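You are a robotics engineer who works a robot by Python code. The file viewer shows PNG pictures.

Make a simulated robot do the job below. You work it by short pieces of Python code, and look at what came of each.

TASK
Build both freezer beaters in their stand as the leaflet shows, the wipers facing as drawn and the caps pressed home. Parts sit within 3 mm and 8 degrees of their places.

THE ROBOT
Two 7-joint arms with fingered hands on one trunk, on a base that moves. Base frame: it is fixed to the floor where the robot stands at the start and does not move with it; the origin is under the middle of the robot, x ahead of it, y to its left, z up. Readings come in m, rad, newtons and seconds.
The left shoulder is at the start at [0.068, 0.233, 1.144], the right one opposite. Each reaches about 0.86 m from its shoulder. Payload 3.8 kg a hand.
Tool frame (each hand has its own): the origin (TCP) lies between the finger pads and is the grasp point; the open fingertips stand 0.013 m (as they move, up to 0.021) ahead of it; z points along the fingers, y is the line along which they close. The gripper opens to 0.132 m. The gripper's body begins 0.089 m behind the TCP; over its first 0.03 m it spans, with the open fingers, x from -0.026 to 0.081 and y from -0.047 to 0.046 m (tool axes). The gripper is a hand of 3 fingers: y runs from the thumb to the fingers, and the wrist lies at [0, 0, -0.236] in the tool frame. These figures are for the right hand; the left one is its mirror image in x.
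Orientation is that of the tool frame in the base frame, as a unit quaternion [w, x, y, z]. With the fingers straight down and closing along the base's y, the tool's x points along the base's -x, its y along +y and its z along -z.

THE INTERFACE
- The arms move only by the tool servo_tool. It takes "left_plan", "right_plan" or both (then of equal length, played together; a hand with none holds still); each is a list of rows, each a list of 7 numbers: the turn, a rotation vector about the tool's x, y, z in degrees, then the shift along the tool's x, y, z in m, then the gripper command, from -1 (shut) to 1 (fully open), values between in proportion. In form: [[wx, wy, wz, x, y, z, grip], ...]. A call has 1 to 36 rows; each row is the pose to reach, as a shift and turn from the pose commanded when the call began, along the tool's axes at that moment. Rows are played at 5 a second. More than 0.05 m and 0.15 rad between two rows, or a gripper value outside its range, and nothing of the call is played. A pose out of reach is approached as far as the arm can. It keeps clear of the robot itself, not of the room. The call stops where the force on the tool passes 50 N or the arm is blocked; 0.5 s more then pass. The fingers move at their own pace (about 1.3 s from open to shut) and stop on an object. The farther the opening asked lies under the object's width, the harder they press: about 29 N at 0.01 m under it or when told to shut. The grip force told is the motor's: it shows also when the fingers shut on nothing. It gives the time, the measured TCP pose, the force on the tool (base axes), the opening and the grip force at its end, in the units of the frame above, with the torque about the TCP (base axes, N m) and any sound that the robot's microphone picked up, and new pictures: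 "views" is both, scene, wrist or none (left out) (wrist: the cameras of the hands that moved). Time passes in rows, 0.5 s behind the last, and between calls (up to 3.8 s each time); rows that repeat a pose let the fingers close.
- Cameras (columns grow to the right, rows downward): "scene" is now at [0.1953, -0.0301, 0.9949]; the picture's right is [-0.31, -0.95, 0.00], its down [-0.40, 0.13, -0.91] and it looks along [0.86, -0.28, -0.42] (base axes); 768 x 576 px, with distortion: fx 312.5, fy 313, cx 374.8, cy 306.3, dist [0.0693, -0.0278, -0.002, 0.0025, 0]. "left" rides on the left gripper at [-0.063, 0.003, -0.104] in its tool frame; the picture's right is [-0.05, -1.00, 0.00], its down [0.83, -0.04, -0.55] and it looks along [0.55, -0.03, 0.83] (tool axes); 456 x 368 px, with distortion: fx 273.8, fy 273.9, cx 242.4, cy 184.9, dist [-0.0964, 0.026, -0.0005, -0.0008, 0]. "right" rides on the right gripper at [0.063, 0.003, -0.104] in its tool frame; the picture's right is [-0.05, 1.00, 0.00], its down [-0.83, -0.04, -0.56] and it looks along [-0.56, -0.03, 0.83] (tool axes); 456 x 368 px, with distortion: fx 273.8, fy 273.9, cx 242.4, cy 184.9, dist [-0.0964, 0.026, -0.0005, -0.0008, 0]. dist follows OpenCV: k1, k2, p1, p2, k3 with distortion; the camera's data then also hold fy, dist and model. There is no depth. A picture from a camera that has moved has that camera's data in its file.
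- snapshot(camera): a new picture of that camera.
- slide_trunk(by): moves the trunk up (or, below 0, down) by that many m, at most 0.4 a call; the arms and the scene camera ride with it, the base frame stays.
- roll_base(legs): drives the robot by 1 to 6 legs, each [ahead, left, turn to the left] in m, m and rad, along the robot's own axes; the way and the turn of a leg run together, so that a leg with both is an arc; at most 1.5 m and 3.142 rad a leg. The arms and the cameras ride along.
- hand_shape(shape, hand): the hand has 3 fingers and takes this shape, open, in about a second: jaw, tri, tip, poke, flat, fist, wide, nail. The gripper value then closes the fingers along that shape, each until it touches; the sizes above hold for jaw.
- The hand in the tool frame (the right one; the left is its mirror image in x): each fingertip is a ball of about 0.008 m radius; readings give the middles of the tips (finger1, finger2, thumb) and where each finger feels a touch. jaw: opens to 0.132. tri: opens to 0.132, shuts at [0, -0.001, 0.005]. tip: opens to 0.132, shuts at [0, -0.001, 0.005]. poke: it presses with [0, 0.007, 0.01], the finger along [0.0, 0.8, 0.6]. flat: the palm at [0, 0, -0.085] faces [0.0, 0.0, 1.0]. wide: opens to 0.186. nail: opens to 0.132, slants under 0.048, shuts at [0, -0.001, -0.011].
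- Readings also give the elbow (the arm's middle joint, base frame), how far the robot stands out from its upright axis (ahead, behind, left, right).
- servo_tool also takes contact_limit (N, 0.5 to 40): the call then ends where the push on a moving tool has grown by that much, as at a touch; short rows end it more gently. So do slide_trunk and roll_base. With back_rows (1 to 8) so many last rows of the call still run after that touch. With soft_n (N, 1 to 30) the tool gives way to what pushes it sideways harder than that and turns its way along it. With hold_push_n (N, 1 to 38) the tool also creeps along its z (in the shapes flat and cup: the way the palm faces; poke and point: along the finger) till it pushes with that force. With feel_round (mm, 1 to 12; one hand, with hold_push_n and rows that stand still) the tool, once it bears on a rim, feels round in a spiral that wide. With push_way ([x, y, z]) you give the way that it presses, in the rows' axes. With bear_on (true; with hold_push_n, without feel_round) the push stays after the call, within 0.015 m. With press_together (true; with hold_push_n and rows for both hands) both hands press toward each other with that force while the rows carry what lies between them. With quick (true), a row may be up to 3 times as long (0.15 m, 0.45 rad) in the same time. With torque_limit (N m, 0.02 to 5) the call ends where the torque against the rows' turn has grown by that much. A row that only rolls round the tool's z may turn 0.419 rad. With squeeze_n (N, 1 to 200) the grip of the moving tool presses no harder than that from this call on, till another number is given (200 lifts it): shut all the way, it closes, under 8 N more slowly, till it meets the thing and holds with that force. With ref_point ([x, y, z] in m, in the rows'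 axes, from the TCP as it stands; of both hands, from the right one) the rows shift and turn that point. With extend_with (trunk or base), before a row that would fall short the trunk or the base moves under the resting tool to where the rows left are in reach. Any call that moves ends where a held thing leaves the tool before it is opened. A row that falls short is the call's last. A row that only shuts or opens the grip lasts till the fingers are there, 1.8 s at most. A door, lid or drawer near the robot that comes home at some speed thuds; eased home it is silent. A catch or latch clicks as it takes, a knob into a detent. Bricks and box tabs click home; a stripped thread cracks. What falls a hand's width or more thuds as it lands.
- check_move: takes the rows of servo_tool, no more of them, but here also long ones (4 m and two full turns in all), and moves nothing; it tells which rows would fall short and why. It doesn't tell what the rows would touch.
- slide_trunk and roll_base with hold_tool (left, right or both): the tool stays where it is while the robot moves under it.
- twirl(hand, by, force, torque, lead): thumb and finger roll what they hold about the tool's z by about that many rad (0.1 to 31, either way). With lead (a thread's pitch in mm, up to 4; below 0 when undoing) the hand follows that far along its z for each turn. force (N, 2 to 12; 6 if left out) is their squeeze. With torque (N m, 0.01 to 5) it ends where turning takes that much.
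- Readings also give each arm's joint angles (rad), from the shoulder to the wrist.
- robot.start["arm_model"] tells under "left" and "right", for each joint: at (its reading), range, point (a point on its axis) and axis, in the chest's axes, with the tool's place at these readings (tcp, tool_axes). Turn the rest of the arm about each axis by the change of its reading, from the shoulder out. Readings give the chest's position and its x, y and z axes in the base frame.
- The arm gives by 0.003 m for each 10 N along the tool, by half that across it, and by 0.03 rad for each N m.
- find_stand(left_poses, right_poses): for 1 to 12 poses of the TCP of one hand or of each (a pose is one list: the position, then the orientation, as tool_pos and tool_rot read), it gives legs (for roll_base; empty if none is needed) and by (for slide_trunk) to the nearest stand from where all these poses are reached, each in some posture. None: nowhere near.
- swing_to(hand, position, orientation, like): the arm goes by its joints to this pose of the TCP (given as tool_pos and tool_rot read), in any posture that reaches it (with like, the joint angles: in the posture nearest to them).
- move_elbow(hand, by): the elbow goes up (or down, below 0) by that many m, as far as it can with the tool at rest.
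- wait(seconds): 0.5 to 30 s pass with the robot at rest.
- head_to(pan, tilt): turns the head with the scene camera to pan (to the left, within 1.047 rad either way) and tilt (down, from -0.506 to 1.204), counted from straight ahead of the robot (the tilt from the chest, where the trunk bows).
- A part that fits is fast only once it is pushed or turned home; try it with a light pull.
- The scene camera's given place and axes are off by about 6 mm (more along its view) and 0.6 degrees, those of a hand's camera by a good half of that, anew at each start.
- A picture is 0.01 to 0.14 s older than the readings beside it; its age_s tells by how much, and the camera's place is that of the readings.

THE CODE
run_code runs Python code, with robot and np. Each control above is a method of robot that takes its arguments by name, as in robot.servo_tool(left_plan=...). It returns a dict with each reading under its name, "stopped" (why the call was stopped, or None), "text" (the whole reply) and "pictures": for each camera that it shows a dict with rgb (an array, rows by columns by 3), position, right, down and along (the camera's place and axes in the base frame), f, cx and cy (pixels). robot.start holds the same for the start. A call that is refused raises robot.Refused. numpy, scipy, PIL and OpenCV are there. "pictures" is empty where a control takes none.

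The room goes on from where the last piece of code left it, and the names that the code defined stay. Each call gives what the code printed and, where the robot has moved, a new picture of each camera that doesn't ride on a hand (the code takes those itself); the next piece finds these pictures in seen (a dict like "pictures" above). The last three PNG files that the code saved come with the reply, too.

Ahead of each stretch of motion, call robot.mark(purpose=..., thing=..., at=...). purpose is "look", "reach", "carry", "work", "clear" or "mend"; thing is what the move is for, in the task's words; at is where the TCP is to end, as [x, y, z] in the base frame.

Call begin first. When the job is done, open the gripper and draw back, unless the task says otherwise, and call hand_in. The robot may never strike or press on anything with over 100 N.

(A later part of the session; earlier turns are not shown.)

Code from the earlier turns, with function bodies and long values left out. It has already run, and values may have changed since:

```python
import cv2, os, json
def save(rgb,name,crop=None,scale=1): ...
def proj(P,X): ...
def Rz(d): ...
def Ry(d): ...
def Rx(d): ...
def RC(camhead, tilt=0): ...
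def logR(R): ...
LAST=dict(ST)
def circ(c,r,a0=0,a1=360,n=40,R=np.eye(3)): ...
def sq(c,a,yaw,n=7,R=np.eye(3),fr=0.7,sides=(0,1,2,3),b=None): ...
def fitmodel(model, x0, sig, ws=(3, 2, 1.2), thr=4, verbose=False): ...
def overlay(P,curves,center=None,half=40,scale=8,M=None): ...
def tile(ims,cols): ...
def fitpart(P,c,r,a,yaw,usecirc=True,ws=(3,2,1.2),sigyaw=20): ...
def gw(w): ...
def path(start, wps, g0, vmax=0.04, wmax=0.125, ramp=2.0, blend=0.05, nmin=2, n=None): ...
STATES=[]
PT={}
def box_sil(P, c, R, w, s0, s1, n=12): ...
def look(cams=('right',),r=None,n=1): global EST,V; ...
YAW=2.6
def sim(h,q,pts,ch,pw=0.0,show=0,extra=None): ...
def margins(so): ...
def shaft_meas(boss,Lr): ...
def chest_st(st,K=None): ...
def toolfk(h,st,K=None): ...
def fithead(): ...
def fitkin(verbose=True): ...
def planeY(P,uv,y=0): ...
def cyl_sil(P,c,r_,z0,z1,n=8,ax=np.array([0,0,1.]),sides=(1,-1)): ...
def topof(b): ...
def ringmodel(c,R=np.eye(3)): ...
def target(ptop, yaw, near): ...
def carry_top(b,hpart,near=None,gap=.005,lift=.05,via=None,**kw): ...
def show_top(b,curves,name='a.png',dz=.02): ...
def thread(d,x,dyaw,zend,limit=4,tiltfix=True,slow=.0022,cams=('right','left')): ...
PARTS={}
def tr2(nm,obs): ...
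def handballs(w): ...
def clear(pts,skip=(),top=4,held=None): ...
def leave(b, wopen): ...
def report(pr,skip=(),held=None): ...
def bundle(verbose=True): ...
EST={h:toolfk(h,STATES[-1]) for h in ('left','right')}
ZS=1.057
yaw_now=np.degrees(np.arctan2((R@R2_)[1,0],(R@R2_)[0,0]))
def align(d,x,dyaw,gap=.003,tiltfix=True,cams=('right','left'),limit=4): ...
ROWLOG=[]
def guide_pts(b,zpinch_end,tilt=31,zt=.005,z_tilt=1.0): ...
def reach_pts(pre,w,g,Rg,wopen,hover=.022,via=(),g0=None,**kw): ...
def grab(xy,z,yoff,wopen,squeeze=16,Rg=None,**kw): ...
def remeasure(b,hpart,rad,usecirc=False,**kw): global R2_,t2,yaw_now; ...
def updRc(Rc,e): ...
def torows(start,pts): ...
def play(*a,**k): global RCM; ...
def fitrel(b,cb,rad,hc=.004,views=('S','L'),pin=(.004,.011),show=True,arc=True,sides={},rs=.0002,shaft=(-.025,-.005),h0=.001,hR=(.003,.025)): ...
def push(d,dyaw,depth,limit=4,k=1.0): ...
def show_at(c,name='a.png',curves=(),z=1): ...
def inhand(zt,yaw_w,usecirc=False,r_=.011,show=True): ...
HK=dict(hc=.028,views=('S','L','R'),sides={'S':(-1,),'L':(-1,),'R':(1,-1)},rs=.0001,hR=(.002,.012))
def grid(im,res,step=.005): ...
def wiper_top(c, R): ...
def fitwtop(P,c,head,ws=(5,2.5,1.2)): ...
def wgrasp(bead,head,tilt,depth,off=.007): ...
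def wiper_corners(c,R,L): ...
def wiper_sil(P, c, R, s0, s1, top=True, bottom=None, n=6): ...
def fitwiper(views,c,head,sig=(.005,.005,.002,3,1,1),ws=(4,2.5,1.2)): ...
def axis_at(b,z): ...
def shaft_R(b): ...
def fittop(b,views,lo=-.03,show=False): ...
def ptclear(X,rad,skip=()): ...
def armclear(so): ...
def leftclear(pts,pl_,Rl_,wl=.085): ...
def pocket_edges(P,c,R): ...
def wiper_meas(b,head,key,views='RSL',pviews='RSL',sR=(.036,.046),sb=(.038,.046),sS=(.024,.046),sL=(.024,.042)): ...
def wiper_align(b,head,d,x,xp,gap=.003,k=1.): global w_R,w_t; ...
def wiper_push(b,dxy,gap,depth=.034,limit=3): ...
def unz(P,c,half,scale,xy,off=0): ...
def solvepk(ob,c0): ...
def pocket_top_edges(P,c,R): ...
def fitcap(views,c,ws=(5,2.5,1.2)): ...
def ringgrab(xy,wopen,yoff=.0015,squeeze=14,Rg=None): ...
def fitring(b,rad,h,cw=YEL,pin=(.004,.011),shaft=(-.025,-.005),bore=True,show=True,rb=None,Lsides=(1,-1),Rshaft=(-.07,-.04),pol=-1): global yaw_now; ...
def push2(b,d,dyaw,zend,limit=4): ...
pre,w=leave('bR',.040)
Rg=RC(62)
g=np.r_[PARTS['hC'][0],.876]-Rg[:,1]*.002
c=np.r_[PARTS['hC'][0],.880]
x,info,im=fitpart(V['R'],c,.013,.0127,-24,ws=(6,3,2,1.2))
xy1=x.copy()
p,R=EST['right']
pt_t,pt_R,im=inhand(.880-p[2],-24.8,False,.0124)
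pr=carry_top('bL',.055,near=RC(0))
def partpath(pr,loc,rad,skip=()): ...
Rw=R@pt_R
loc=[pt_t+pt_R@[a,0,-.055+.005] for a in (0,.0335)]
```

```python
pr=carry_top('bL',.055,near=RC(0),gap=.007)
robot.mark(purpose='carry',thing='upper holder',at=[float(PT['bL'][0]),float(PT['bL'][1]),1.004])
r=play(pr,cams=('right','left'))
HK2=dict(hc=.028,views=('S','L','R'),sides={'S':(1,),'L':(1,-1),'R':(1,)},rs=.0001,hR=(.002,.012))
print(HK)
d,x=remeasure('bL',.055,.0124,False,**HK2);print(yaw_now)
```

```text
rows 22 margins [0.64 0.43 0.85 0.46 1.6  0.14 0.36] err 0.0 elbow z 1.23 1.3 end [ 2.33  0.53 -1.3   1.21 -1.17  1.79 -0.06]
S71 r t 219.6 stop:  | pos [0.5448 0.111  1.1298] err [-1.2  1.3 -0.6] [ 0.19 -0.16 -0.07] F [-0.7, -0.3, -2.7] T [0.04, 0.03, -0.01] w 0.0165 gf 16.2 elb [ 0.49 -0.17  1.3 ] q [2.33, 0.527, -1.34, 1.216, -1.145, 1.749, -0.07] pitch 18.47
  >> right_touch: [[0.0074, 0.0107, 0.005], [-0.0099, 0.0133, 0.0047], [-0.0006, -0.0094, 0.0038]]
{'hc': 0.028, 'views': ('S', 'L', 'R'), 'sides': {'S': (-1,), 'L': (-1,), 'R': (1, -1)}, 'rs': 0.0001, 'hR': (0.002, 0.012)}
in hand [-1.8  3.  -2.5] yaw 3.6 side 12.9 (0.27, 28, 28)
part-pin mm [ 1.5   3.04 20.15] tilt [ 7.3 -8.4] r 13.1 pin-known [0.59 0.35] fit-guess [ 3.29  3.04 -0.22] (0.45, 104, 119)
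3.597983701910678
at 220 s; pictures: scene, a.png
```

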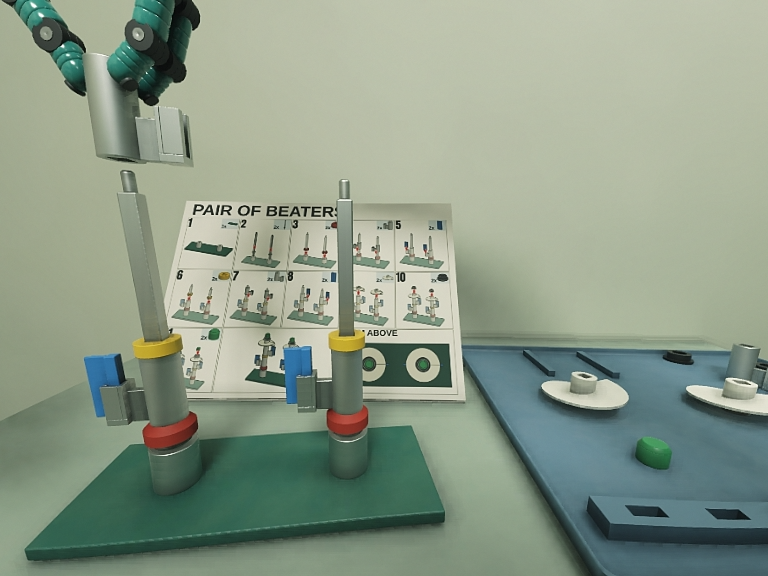

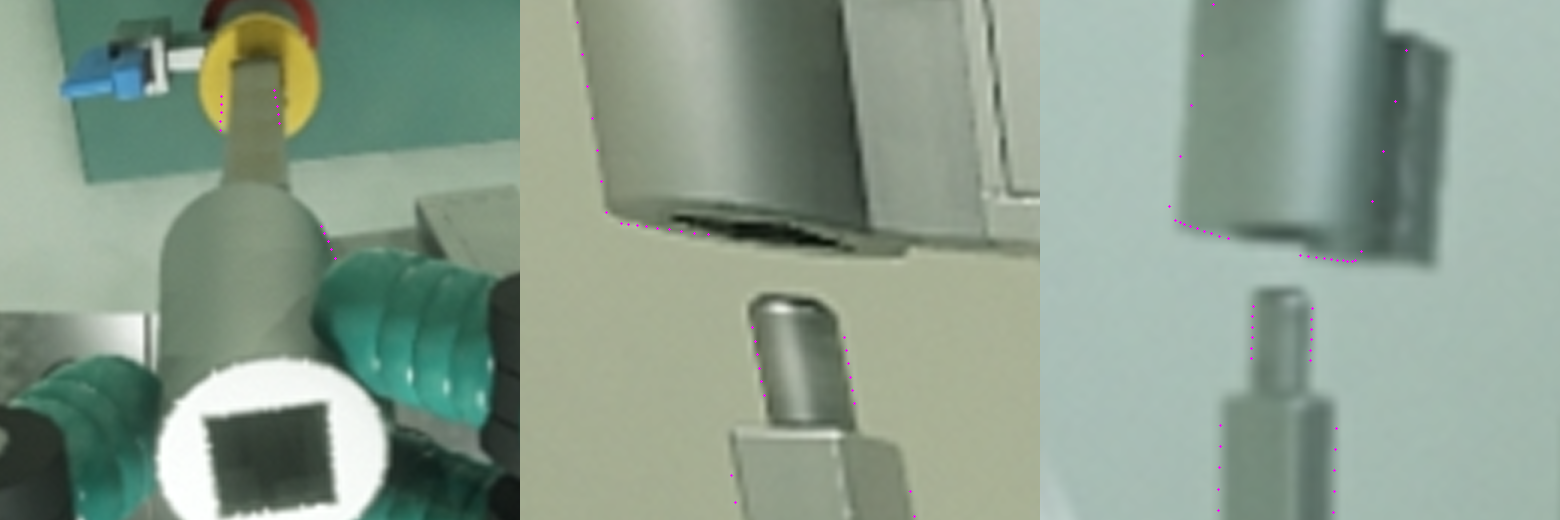

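```python
def fithold(b,x0=None,Rs=(-1,),Ss=((1,.002,.05),),Ls=((1,.002,.04),),pin=(.004,.011),shaft=(-.025,-.005),rad=.0125,ws=(4,3,2,1.2),hR=(.002,.035),arcR=True,arcs={'S':(1,),'L':(1,)},h=.055):
    global yaw_now
    p,R=EST['right'];ct=p+R@pt_t;Rw=R@pt_R;y0=np.degrees(np.arctan2(Rw[1,0],Rw[0,0]));y0=(y0-YAW+45)%90-45+YAW
    T=topof(b)
    def model(x):
        c=np.array(x[:3]);Rr=Rx(x[3])@Ry(x[4]);t=np.r_[x[6:8],ZS];top=c+Rr[:,2]*h;o=[];r_=x[8]
        P=V['R'];hd=np.degrees(np.arctan2(*(c-P['position'])[1::-1]))
        o.append((P,sq(top,.0131,x[5],R=Rr),1))
        o.append((P,circ(top,r_,0,360,24,Rr),-1))
        if arcR:o.append((P,circ(c,r_,hd+180-60,hd+180+60,12,Rr),0))
        o+=[(P,e,0) for e in cyl_sil(P,c,r_,*hR,8,Rr[:,2],Rs)]
        for k,sp in (('S',Ss),('L',Ls)):
            P=V[k];hd=np.degrees(np.arctan2(*(c-P['position'])[1::-1]))
            for s_,a,b_ in sp:o+=[(P,e,0) for e in cyl_sil(P,c,r_,a,b_,max(4,int((b_-a)/.003)),Rr[:,2],(s_,))]
            below=P['position'][2]<c[2];a0=hd if below else hd+180
            X,Tt,N=circ(c,r_,a0-80,a0+80,26,Rr);N=N*.2-Rr[:,2]
            u=np.cross([0,0,1.],c-P['position']);lat=(X-c)@u/np.linalg.norm(u)/r_;m=(np.abs(lat)>.35)&(np.abs(lat)<.9)&np.isin(np.sign(lat),arcs.get(k,()))
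            if m.any():o.append((P,(X[m],Tt[m],N[m]),0))
            if pin: o+=[(P,e,0) for e in cyl_sil(P,t,.004,pin[0],pin[1],6)]
            if shaft: o+=[(P,e,0) for e in box_sil(P,t,Rz(YAW),.01175,shaft[0],shaft[1],8)]
        return o
    tl=np.degrees(logR(Rw@Rz(np.degrees(np.arctan2(Rw[1,0],Rw[0,0]))).T))[:2] if x0 is None else np.array(x0)
    cb=ct-(Rx(tl[0])@Ry(tl[1]))[:,2]*h
    x,info=fitmodel(model,[*cb,*tl,y0,*T[:2],rad],[.005,.005,.004,4,4,3,.003,.003,.0002],ws=ws,thr=3)
    d=np.r_[x[:2]-x[6:8],x[2]-ZS];yaw_now=x[5]
    print('part-pin mm',np.round(d*1e3,2),'tilt',np.round(x[3:5],1),'yaw',round(x[5],1),'r',round(x[8]*1e3,1),'pin-known',np.round((x[6:8]-T[:2])*1e3,2),'fit-guess',np.round((x[:3]-cb)*1e3,2),info)
    md=model(x)
    save(tile([overlay(V[k],[m[1][0] for m in md if m[0] is V[k]],center=proj(V[k],np.array(x[:3])+[0,0,dz])[0],half=h_,scale=s_)[::d_,::d_] for k,h_,s_,d_,dz in (('R',72,4,1,.03),('S',72,4,1,.015),('L',58,5,-1,.012))],3),'a.png')
    return d,x
d,x=fithold('bL',x0=(3,-1))
```

```text
part-pin mm [ 0.32  2.49 20.66] tilt [ 2.6 -2.1] yaw 3.0 r 12.8 pin-known [0.59 0.35] fit-guess [ 1.13 -1.33  0.23] (0.37, 166, 170)
at 220 s; pictures: a.png
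```

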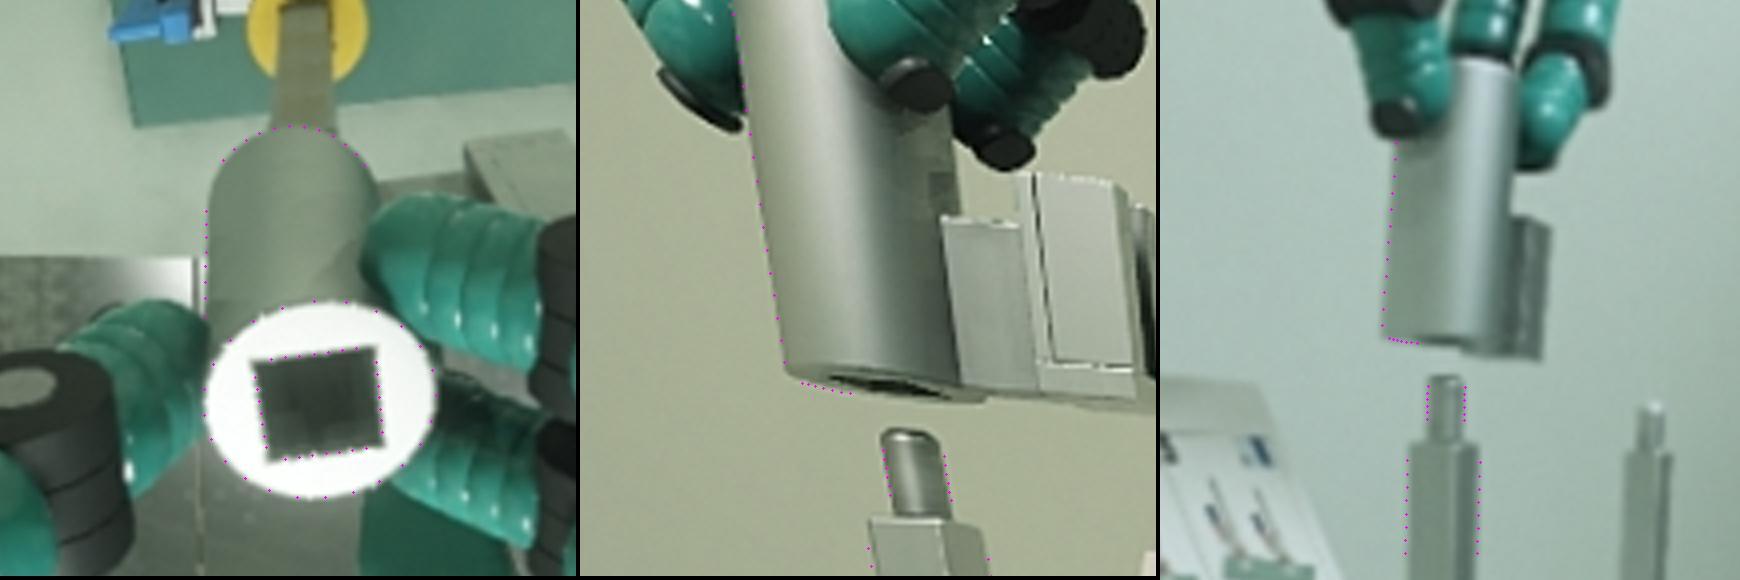

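```python
def align2(b,d,x,h,gap=.0035,limit=4,bias=(0,0)):
    global pt_t,pt_R
    p,R=EST['right'];cb=np.array(x[:3]);Rr=Rx(x[3])@Ry(x[4]);Rw=Rr@Rz(x[5])
    pt_t=R.T@(cb+Rr[:,2]*h-p);k=np.round((np.degrees(np.arctan2(*(R@pt_R)[1::-1,0]))-x[5])/90);pt_R=R.T@Rw@Rz(90*k)
    dR=shaft_R(b)@Rz(YAW)@Rw.T
    p1=cb-np.r_[d[:2],0]+np.r_[bias,0]+dR@(p-cb);R1_=dR@R;zs=p1[2]-d[2]
    a=path((p,R),[(p1-[0,0,max(d[2]-.0165,0)],R1_,-1),(np.r_[p1[:2],zs+gap],R1_,-1)],-1,vmax=.005,wmax=.03,blend=.002,ramp=1)
    return play(a,cams=('right','left'),contact_limit=limit)
r=align2('bL',d,x,.055)
d,x=fithold('bL',pin=None,shaft=(-.028,-.008))
```

```text
S72 r t 221.1 stop:  | pos [0.5488 0.1116 1.112 ] err [ 2.5 -0.3 -0.5] [-0.27  0.2   0.17] F [-0.4, -0.7, -1.4] T [0.01, 0.01, -0.02] w 0.0165 gf 16.3 elb [ 0.49 -0.16  1.29] q [2.311, 0.466, -1.367, 1.127, -1.14, 1.799, -0.108] pitch 18.47
  >> right_touch: [[0.008, 0.0114, 0.005], [-0.0093, 0.0125, 0.0046], [-0.0012, -0.0112, 0.0035]]
part-pin mm [ 2.07 -0.09  2.98] tilt [-1.2  0.1] yaw 3.0 r 12.8 pin-known [ 0.79 -0.  ] fit-guess [-0.03  0.12 -0.02] (0.4, 140, 146)
at 221 s; pictures: scene, a.png
```

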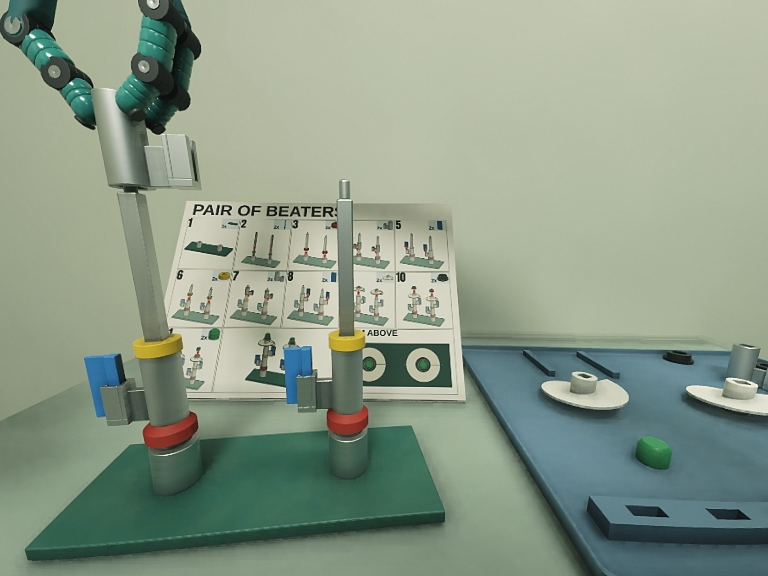

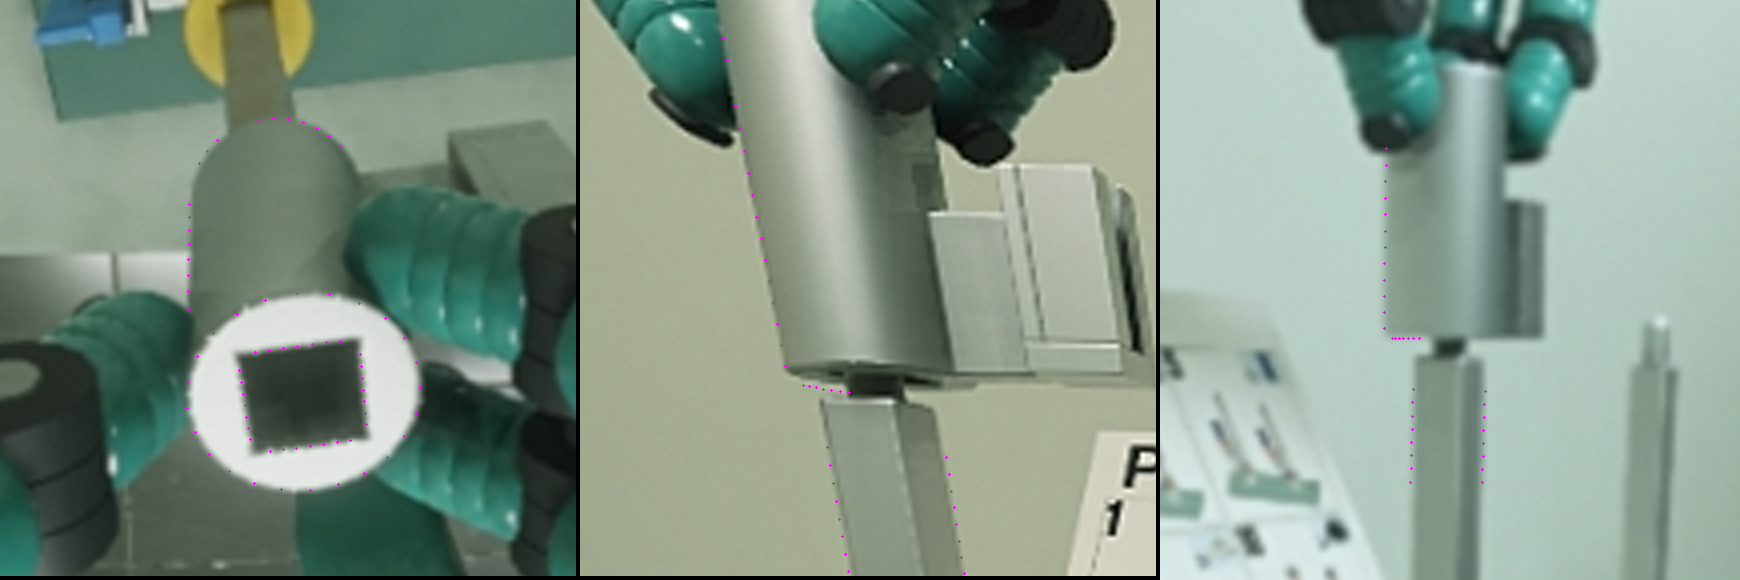

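```python
d,x=fithold('bL',pin=None,shaft=(-.022,-.003),Ls=((1,.002,.036),(-1,.031,.036)),Ss=((1,.002,.05),(-1,.030,.035)),arcs={'L':(1,)})
print(V['L']['position'])
T=topof('bL');save(tile([overlay(V['S'],[],center=proj(V['S'],T)[0],half=30,scale=10),overlay(V['L'],[],center=proj(V['L'],T+[0,0,.012])[0],half=30,scale=10)[::-1,::-1]],2),'b.png')
```

```text
part-pin mm [ 2.08 -0.25  2.85] tilt [-1.3  0. ] yaw 3.0 r 12.8 pin-known [0.77 0.14] fit-guess [-0.04  0.1  -0.14] (0.33, 145, 146)
[0.4006 0.3724 1.0547]
at 221 s; pictures: a.png, b.png
```

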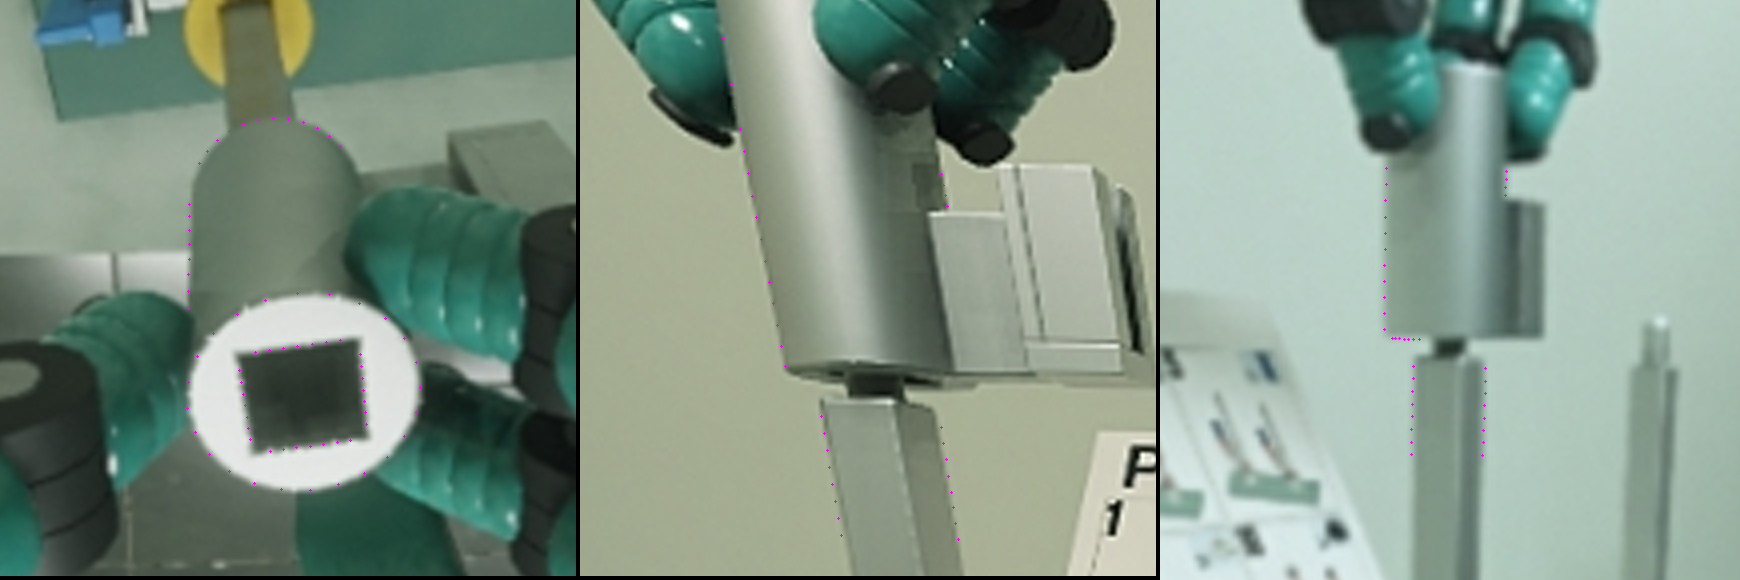

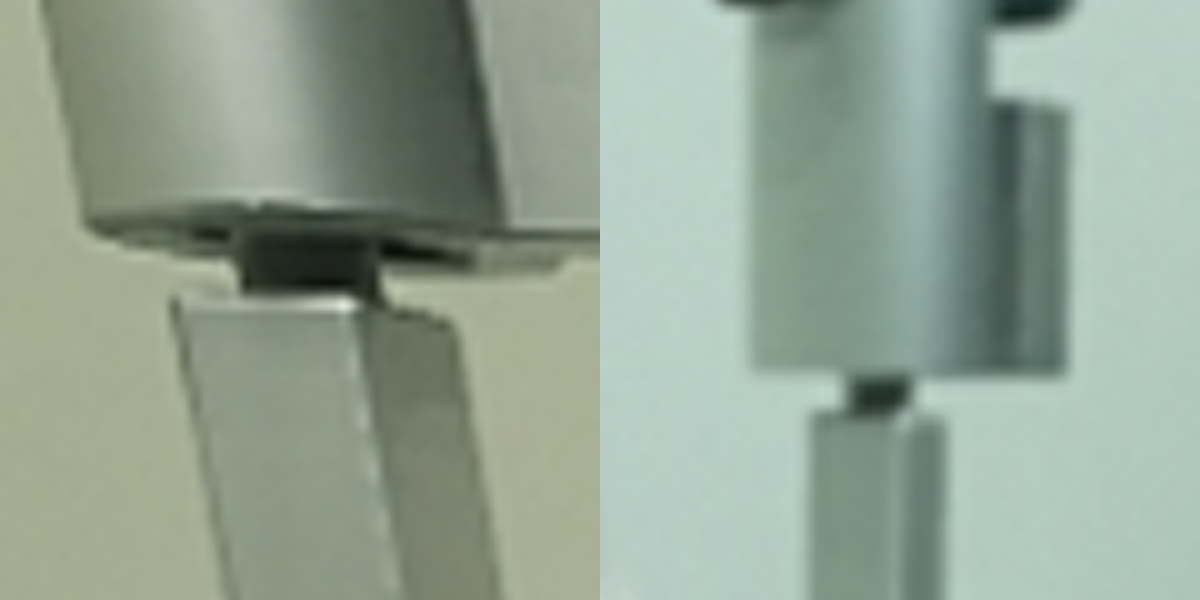

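```python
r=push2('bL',np.array([.0016,-.0004,.003]),-.2,1.000)
show_at(np.r_[topof('bL')[:2],EST['right'][0][2]-.03],z=1.3)
```

```text
S73 r t 227.1 stop: stopped in row 27 (right hand): the force on the tool change | pos [0.5471 0.1097 1.0046] err [-0.2 -0.1  4.6] [ 0.09 -0.04 -0.3 ] F [-0.6, 0.3, -0.6] T [0.0, 0.0, 0.0] w 0.0164 gf 15.7 elb [ 0.51 -0.17  1.24] q [2.149, 0.482, -1.429, 1.321, -1.243, 1.614, -0.01] pitch 18.48
  >> right_touch: [[0.0079, 0.0108, 0.0044], [-0.0095, 0.0127, 0.0055], [-0.0015, -0.0102, 0.0039]]
bottom below shoulder 104.3
at 227 s; pictures: scene, a.png
```

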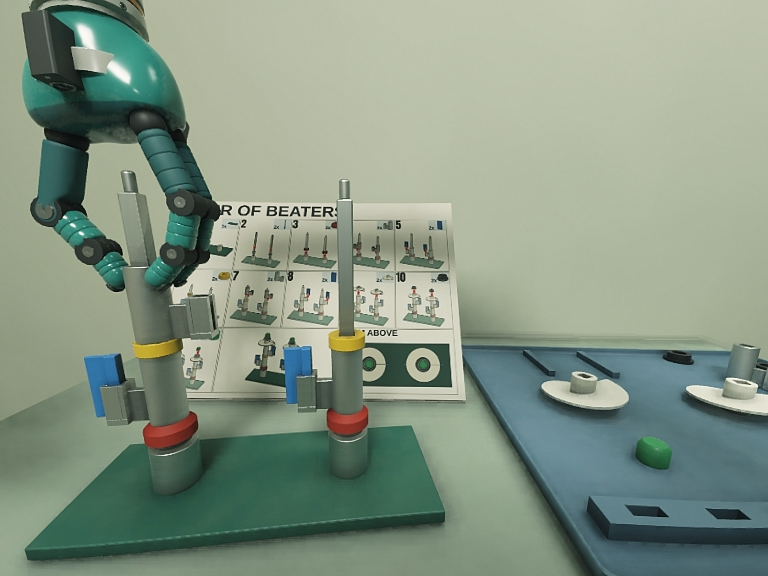

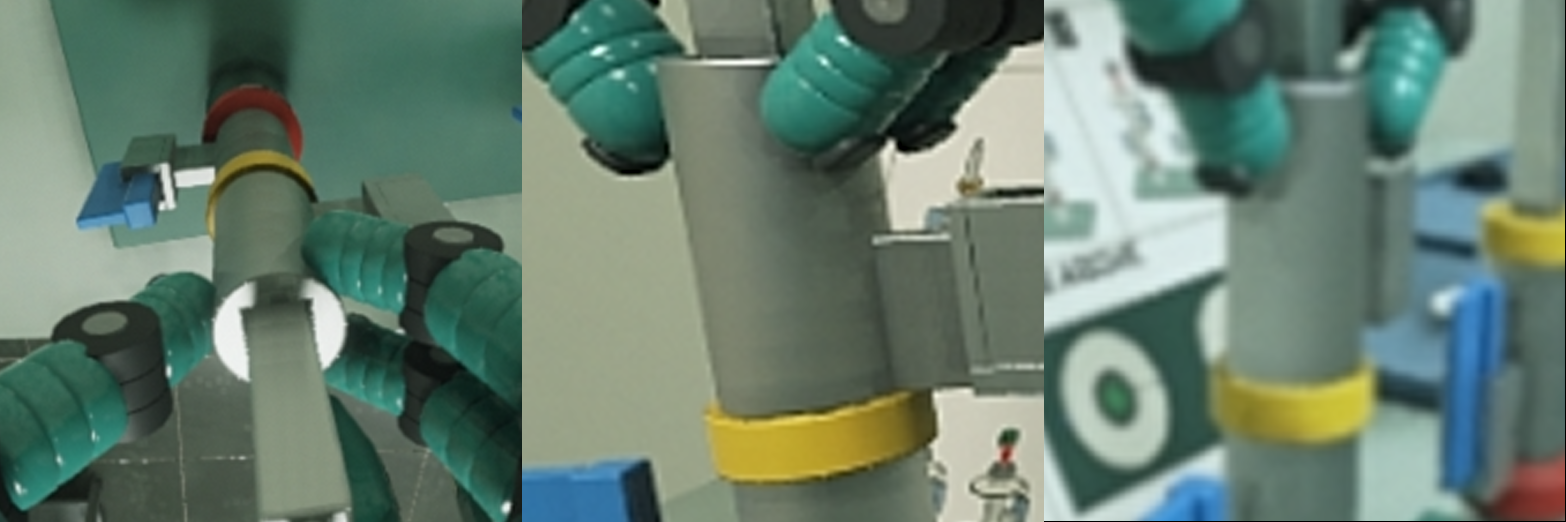

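```python
PARTS['UhL']=(axis_at('bL',.98)[:2],.013,1.007,0);PARTS['UpL']=(axis_at('bL',.98)[:2]+Rz(YAW)[:2,:2]@[0,-.0335],.010,.985,.95)
pre,w=leave('bL',.036)
Rg=RC(-75);g=np.r_[.7095,-.5994,.876]-Rg[:,1]*.002
w=[w[0],(w[1][0],RC(-10),None)]
pr=reach_pts(pre,w,g,Rg,.040,hover=.024);report(pr,skip=('hD',))
robot.mark(purpose='reach',thing='upper holder',at=[float(v) for v in g])
r=play(pr,cams=('right','left'))
c=np.r_[.7095,-.5994,.880]
x,info,im=fitpart(V['R'],c,.0125,.0131,-165,ws=(6,3,2,1.2));print(x,info);xy1=x.copy()
save(tile([im,cv2.resize(V['R']['rgb'],None,fx=1.8,fy=1.8)],2),'a.png')
for b in ('bL','bR'): fittop(b,[V['S'],V['L']])
```

```text
rows 23 margins [0.71 0.79 0.94 0.59 1.57 0.27 2.56] err 0.0 elbow z 1.19 1.29 end [ 1.57  1.59 -1.62  0.86 -1.13  1.36 -0.44]
[('sL', 3, 3), ('UhL', 4, 0), ('UpL', 9, 0), ('sR', 20, 7)]
S74 r t 233.0 stop:  | pos [ 0.7101 -0.6     0.8993] err [-1.4 -1.1 -0.7] [0.17 0.2  0.61] F [0.0, -0.5, -0.1] T [-0.01, 0.01, 0.03] w 0.0381 gf 0.1 elb [ 0.43 -0.52  1.19] q [1.539, 1.588, -1.588, 0.859, -1.138, 1.365, -0.456] pitch 18.43
[   0.7095   -0.5964    0.0126    0.0129 -159.6491] (0.16, 68, 68)
bL top [0.5449 0.1028] off boss mm [ 0.4 -0.9] (0.39, 64, 64)
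bR top [ 0.5502 -0.0364] off boss mm [-0.6 -0. ] (0.2, 57, 64)
at 233 s; pictures: scene, a.png
```

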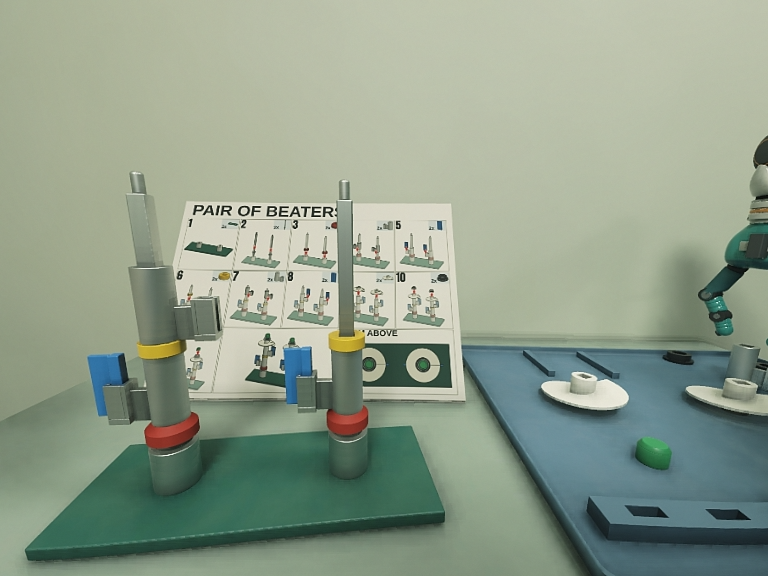

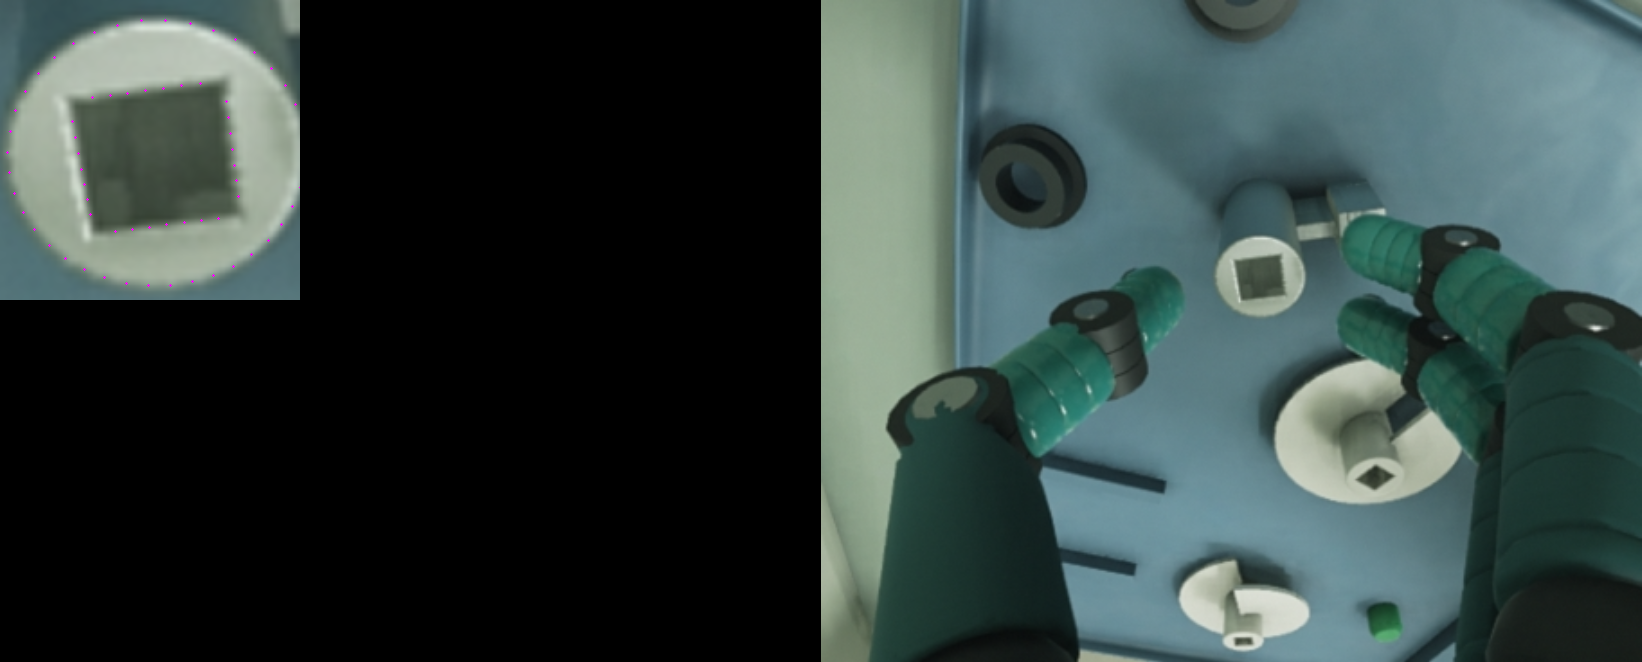

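```python
R74=V['R']
r=grab(xy1[:2],.8755,.002,.040,16,Rg=RC(-75))
p,R=EST['right'];pt_t,pt_R,im=inhand(.880-p[2],-159.6,True,.0126)
save(tile([im,V['R']['rgb']],2),'a.png',scale=1.5)
PARTS.pop('hD');PARTS.pop('hDp')
PARTS['sL']=(topof('bL')[:2],.0065,1.072,0);PARTS['UhL']=(axis_at('bL',.98)[:2],.013,1.007,0);PARTS['UpL']=(axis_at('bL',.98)[:2]+Rz(YAW)[:2,:2]@[0,-.0335],.010,.985,.95)
pr=carry_top('bR',.055,near=RC(0),gap=.007);print(clear(pr,held=.025),np.round(pr[-1][0],4))
Rw=R@pt_R;print(np.degrees(np.arctan2(Rw[1,0],Rw[0,0])),np.degrees(np.arctan2((pr[-1][1]@pt_R)[1,0],(pr[-1][1]@pt_R)[0,0])))
loc=[pt_t+pt_R@[a,0,-.055+.005] for a in (0,.0335)];print(partpath(pr,loc,.008))
```

```text
S75 r t 235.8 stop:  | pos [ 0.7111 -0.5956  0.8751] err [-0.3  0.3 -0.4] [-0.03 -0.13 -0.38] F [0.1, 0.7, 0.7] T [-0.01, 0.03, -0.03] w 0.0177 gf 11.4 elb [ 0.42 -0.52  1.18] q [1.492, 1.574, -1.59, 0.883, -1.124, 1.302, -0.422] pitch 18.44
  >> right_mean force: [-0.25, 0.02, 0.16] | right_touch: [[0.0082, 0.0128, 0.0051], [-0.0069, 0.0109, 0.005], [0.0002, -0.011, 0.0043]]
in hand [ 1.7  1.8 -4.9] yaw -159.7 side 12.9 (0.22, 68, 68)
rows 19 margins [0.75 0.77 0.98 0.62 1.57 0.2  2.58] err 0.0 elbow z 1.18 1.3 end [ 2.21  0.97 -1.24  1.7  -1.12  1.78  0.01]
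[('sR', 45, 18), ('k2', 50, 0), ('k1', 54, 0), ('d2', 56, 0)] [ 0.5486 -0.0344  1.1281]
-159.7330617519815 -87.40000000000002
[('sR', 3, 32), ('d2', 49, 1), ('d2h', 54, 3)]
at 236 s; pictures: scene, a.png
```

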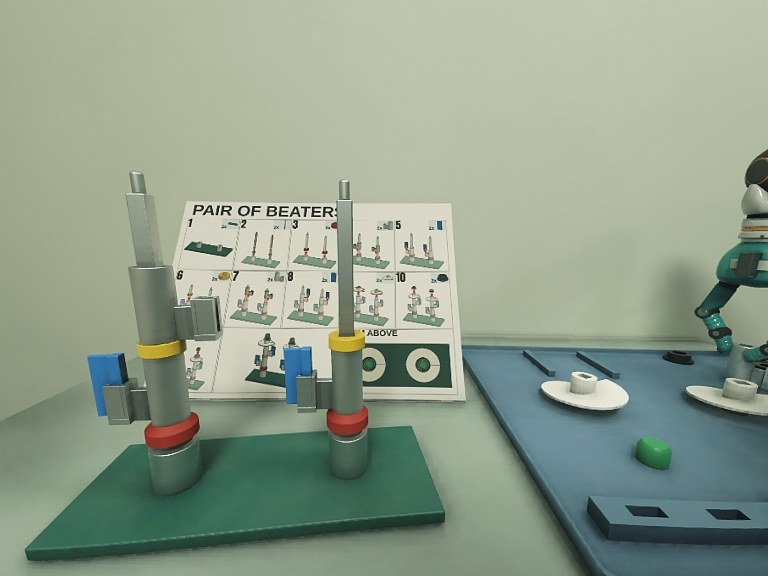

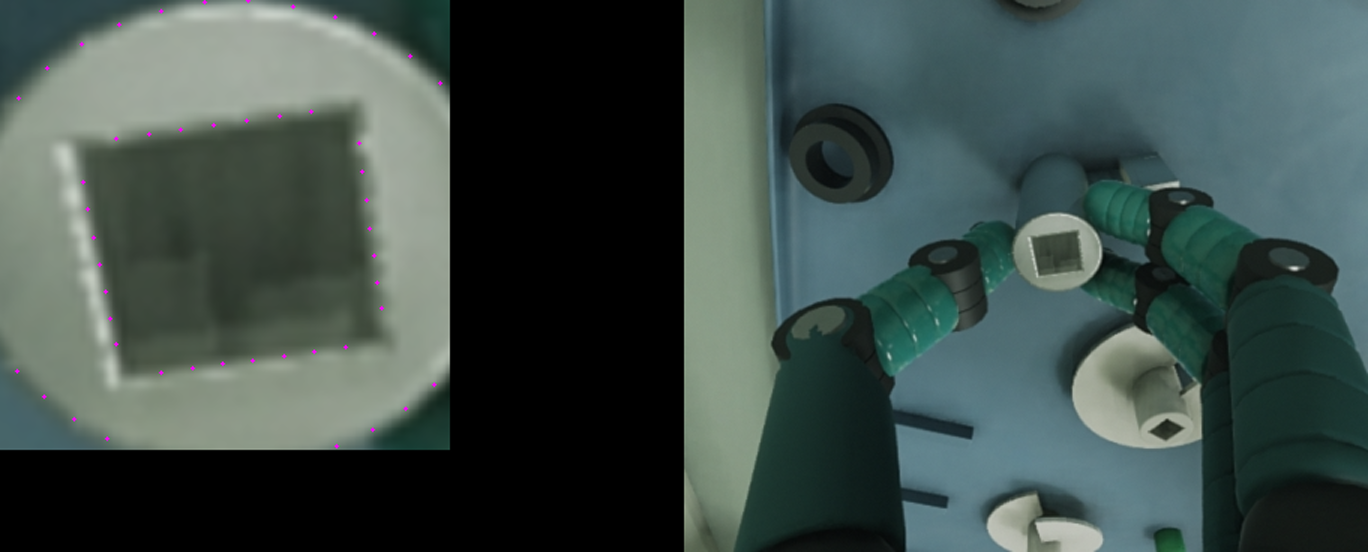

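```python
R75=V['R']
robot.mark(purpose='carry',thing='upper holder',at=[float(PT['bR'][0]),float(PT['bR'][1]),1.002])
r=play(pr,cams=('right','left'))
d,x=fithold('bR',x0=(2,0),Ls=((1,.002,.034),(-1,.031,.035)),Ss=((1,.002,.038),),rad=.0128)
```

```text
S76 r t 240.0 stop:  | pos [ 0.551  -0.0333  1.1287] err [2.4 1.1 0.6] [-0.16  0.02 -0.04] F [-1.5, -0.6, -2.2] T [0.04, -0.01, 0.03] w 0.0171 gf 15.7 elb [ 0.51 -0.32  1.29] q [2.227, 0.969, -1.26, 1.682, -1.115, 1.773, 0.003] pitch 18.68
  >> right_touch: [[0.0084, 0.0129, 0.0059], [-0.007, 0.0106, 0.0045], [-0.0007, -0.012, 0.004]]
part-pin mm [ 1.58  3.35 20.7 ] tilt [2.4 0.2] yaw 2.3 r 12.8 pin-known [0.17 0.08] fit-guess [-0.68  0.38 -0.91] (0.3, 163, 167)
at 240 s; pictures: scene, a.png
```

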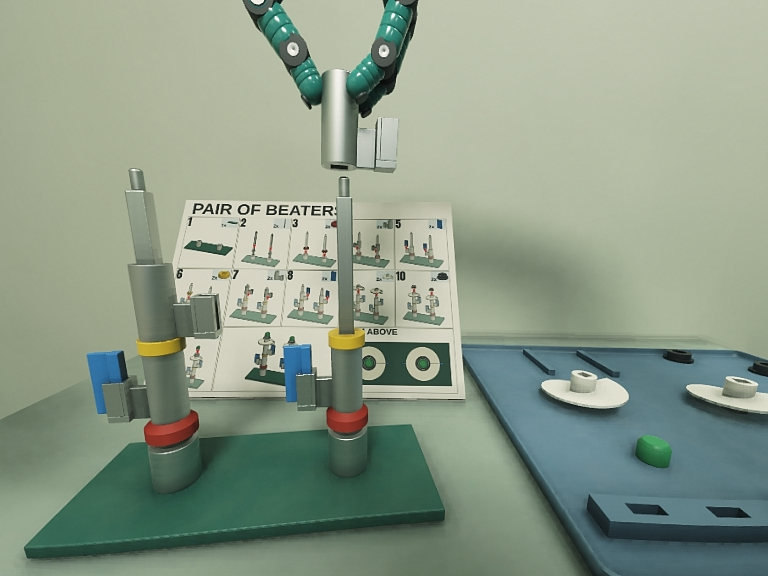

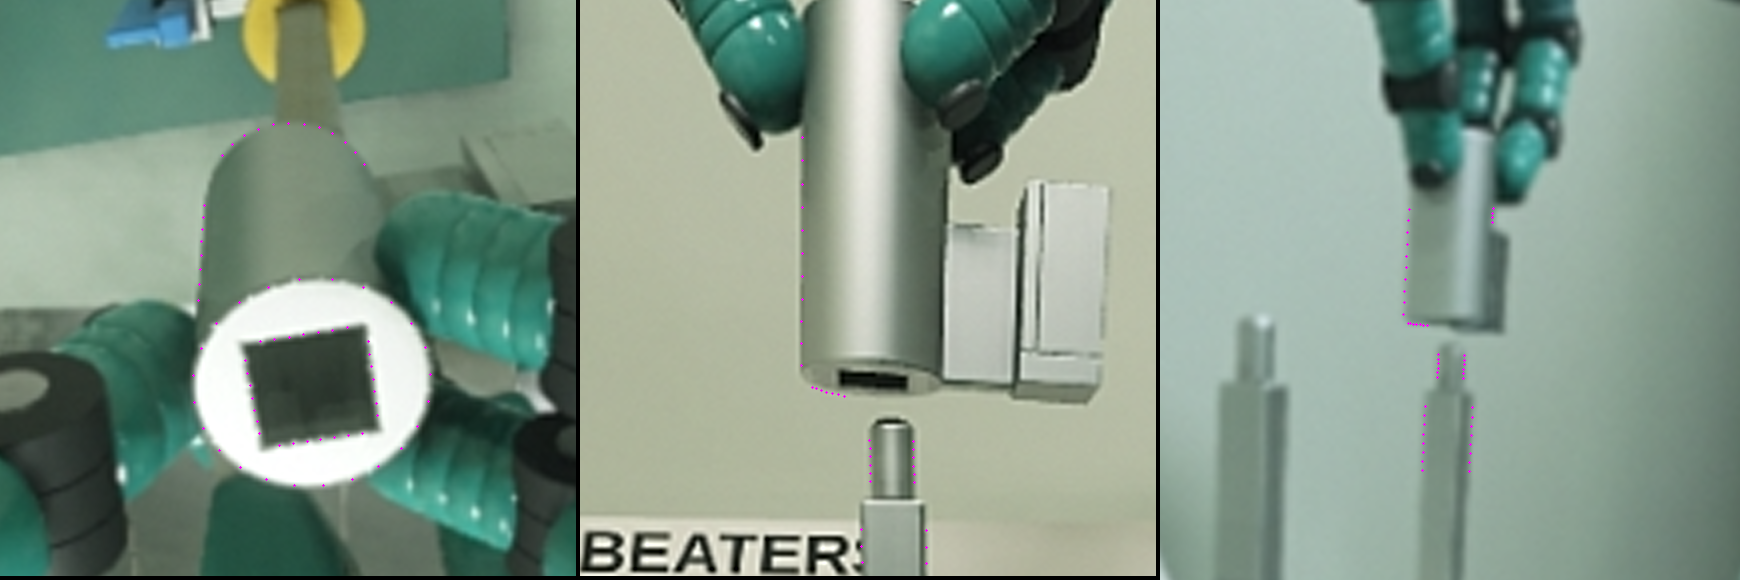

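```python
r=align2('bR',d,x,.055)
d,x=fithold('bR',pin=None,shaft=(-.022,-.003),Ls=((1,.002,.034),(-1,.031,.035)),Ss=((1,.002,.038),(-1,.029,.033)),rad=.0128)
T=topof('bR');save(tile([overlay(V['S'],[],center=proj(V['S'],T)[0],half=30,scale=10),overlay(V['L'],[],center=proj(V['L'],T+[0,0,.012])[0],half=30,scale=10)[::-1,::-1]],2),'b.png')
```

```text
S77 r t 241.5 stop:  | pos [ 0.5483 -0.0348  1.1114] err [-0.8 -0.2 -0.1] [ 0.11 -0.17  0.19] F [0.3, 0.8, -2.0] T [0.03, 0.03, 0.0] w 0.0171 gf 16.6 elb [ 0.51 -0.32  1.3 ] q [2.204, 0.953, -1.292, 1.716, -1.141, 1.758, 0.016] pitch 18.11
  >> right_touch: [[0.0083, 0.0132, 0.005], [-0.0067, 0.0104, 0.0057], [0.0003, -0.0116, 0.0035]]
part-pin mm [-2.06  0.26  4.77] tilt [ 0.6 -0.3] yaw 2.7 r 12.5 pin-known [2.4  0.12] fit-guess [0.77 0.42 1.37] (0.43, 144, 147)
at 242 s; pictures: scene, a.png, b.png
```

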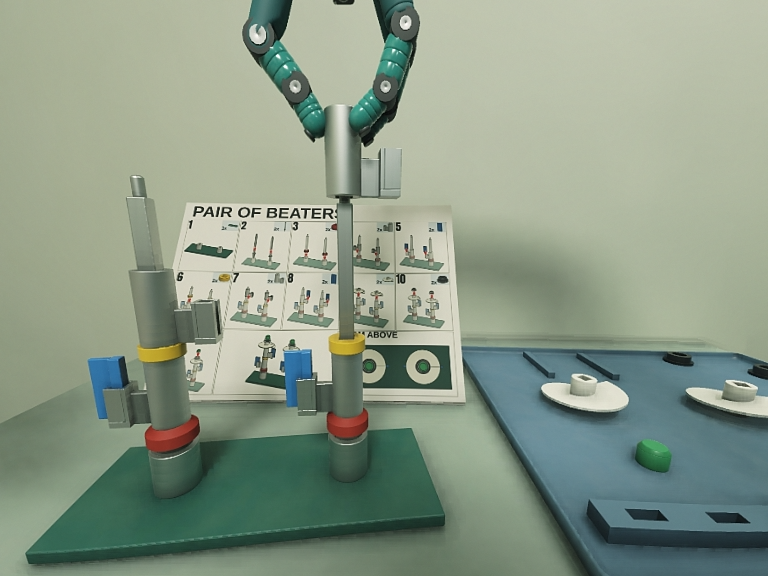

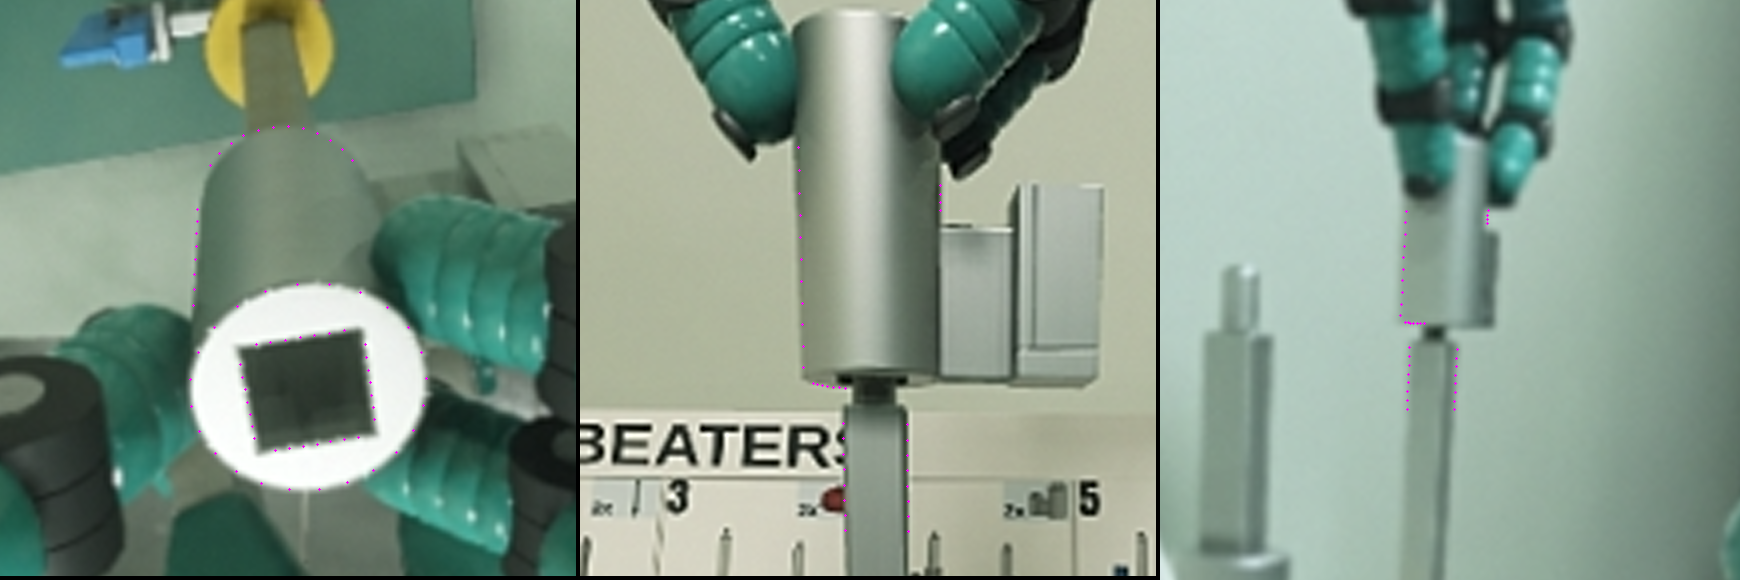

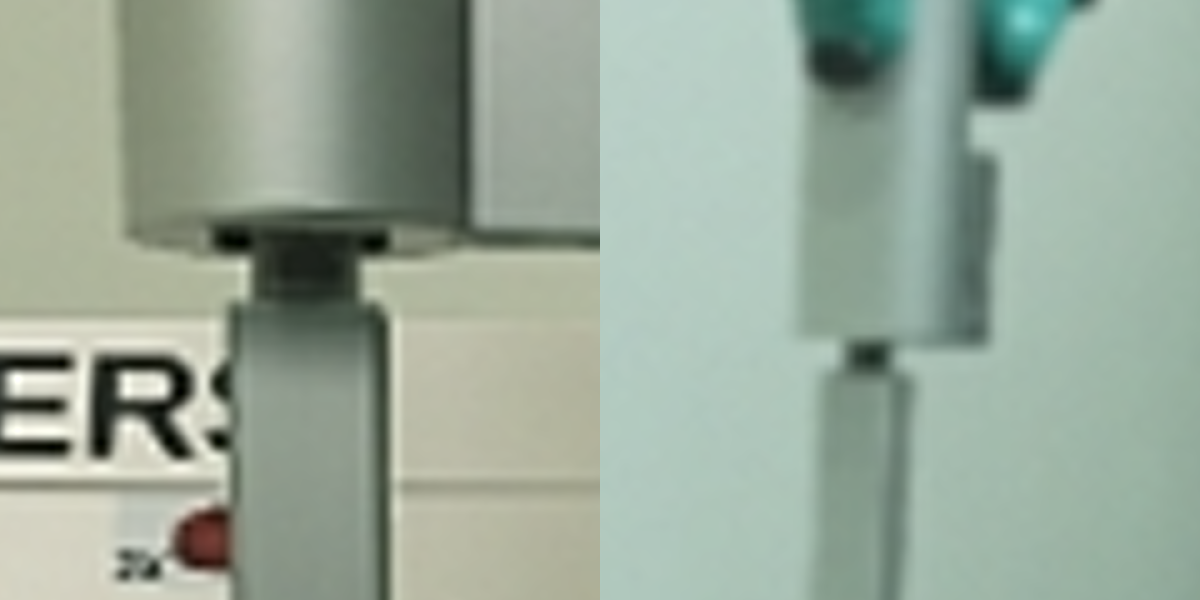

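```python
r=push2('bR',np.array([-.0017,.0004,.0042]),0,.997)
show_at(np.r_[topof('bR')[:2],EST['right'][0][2]-.03],z=1.3)
```

```text
S78 r t 247.4 stop: stopped in row 27 (right hand): the force on the tool change | pos [ 0.5506 -0.0342  1.0035] err [0.3 1.  6.5] [-0.01  0.01 -0.03] F [-0.5, 0.9, -1.5] T [0.02, 0.0, 0.0] w 0.0169 gf 16.2 elb [ 0.53 -0.32  1.24] q [2.046, 0.948, -1.379, 1.859, -1.3, 1.574, 0.075] pitch 18.36
  >> right_touch: [[0.008, 0.0124, 0.0057], [-0.0075, 0.0098, 0.0052], [-0.0006, -0.0118, 0.004]]
bottom below shoulder 103.6
at 247 s; pictures: scene, a.png
```

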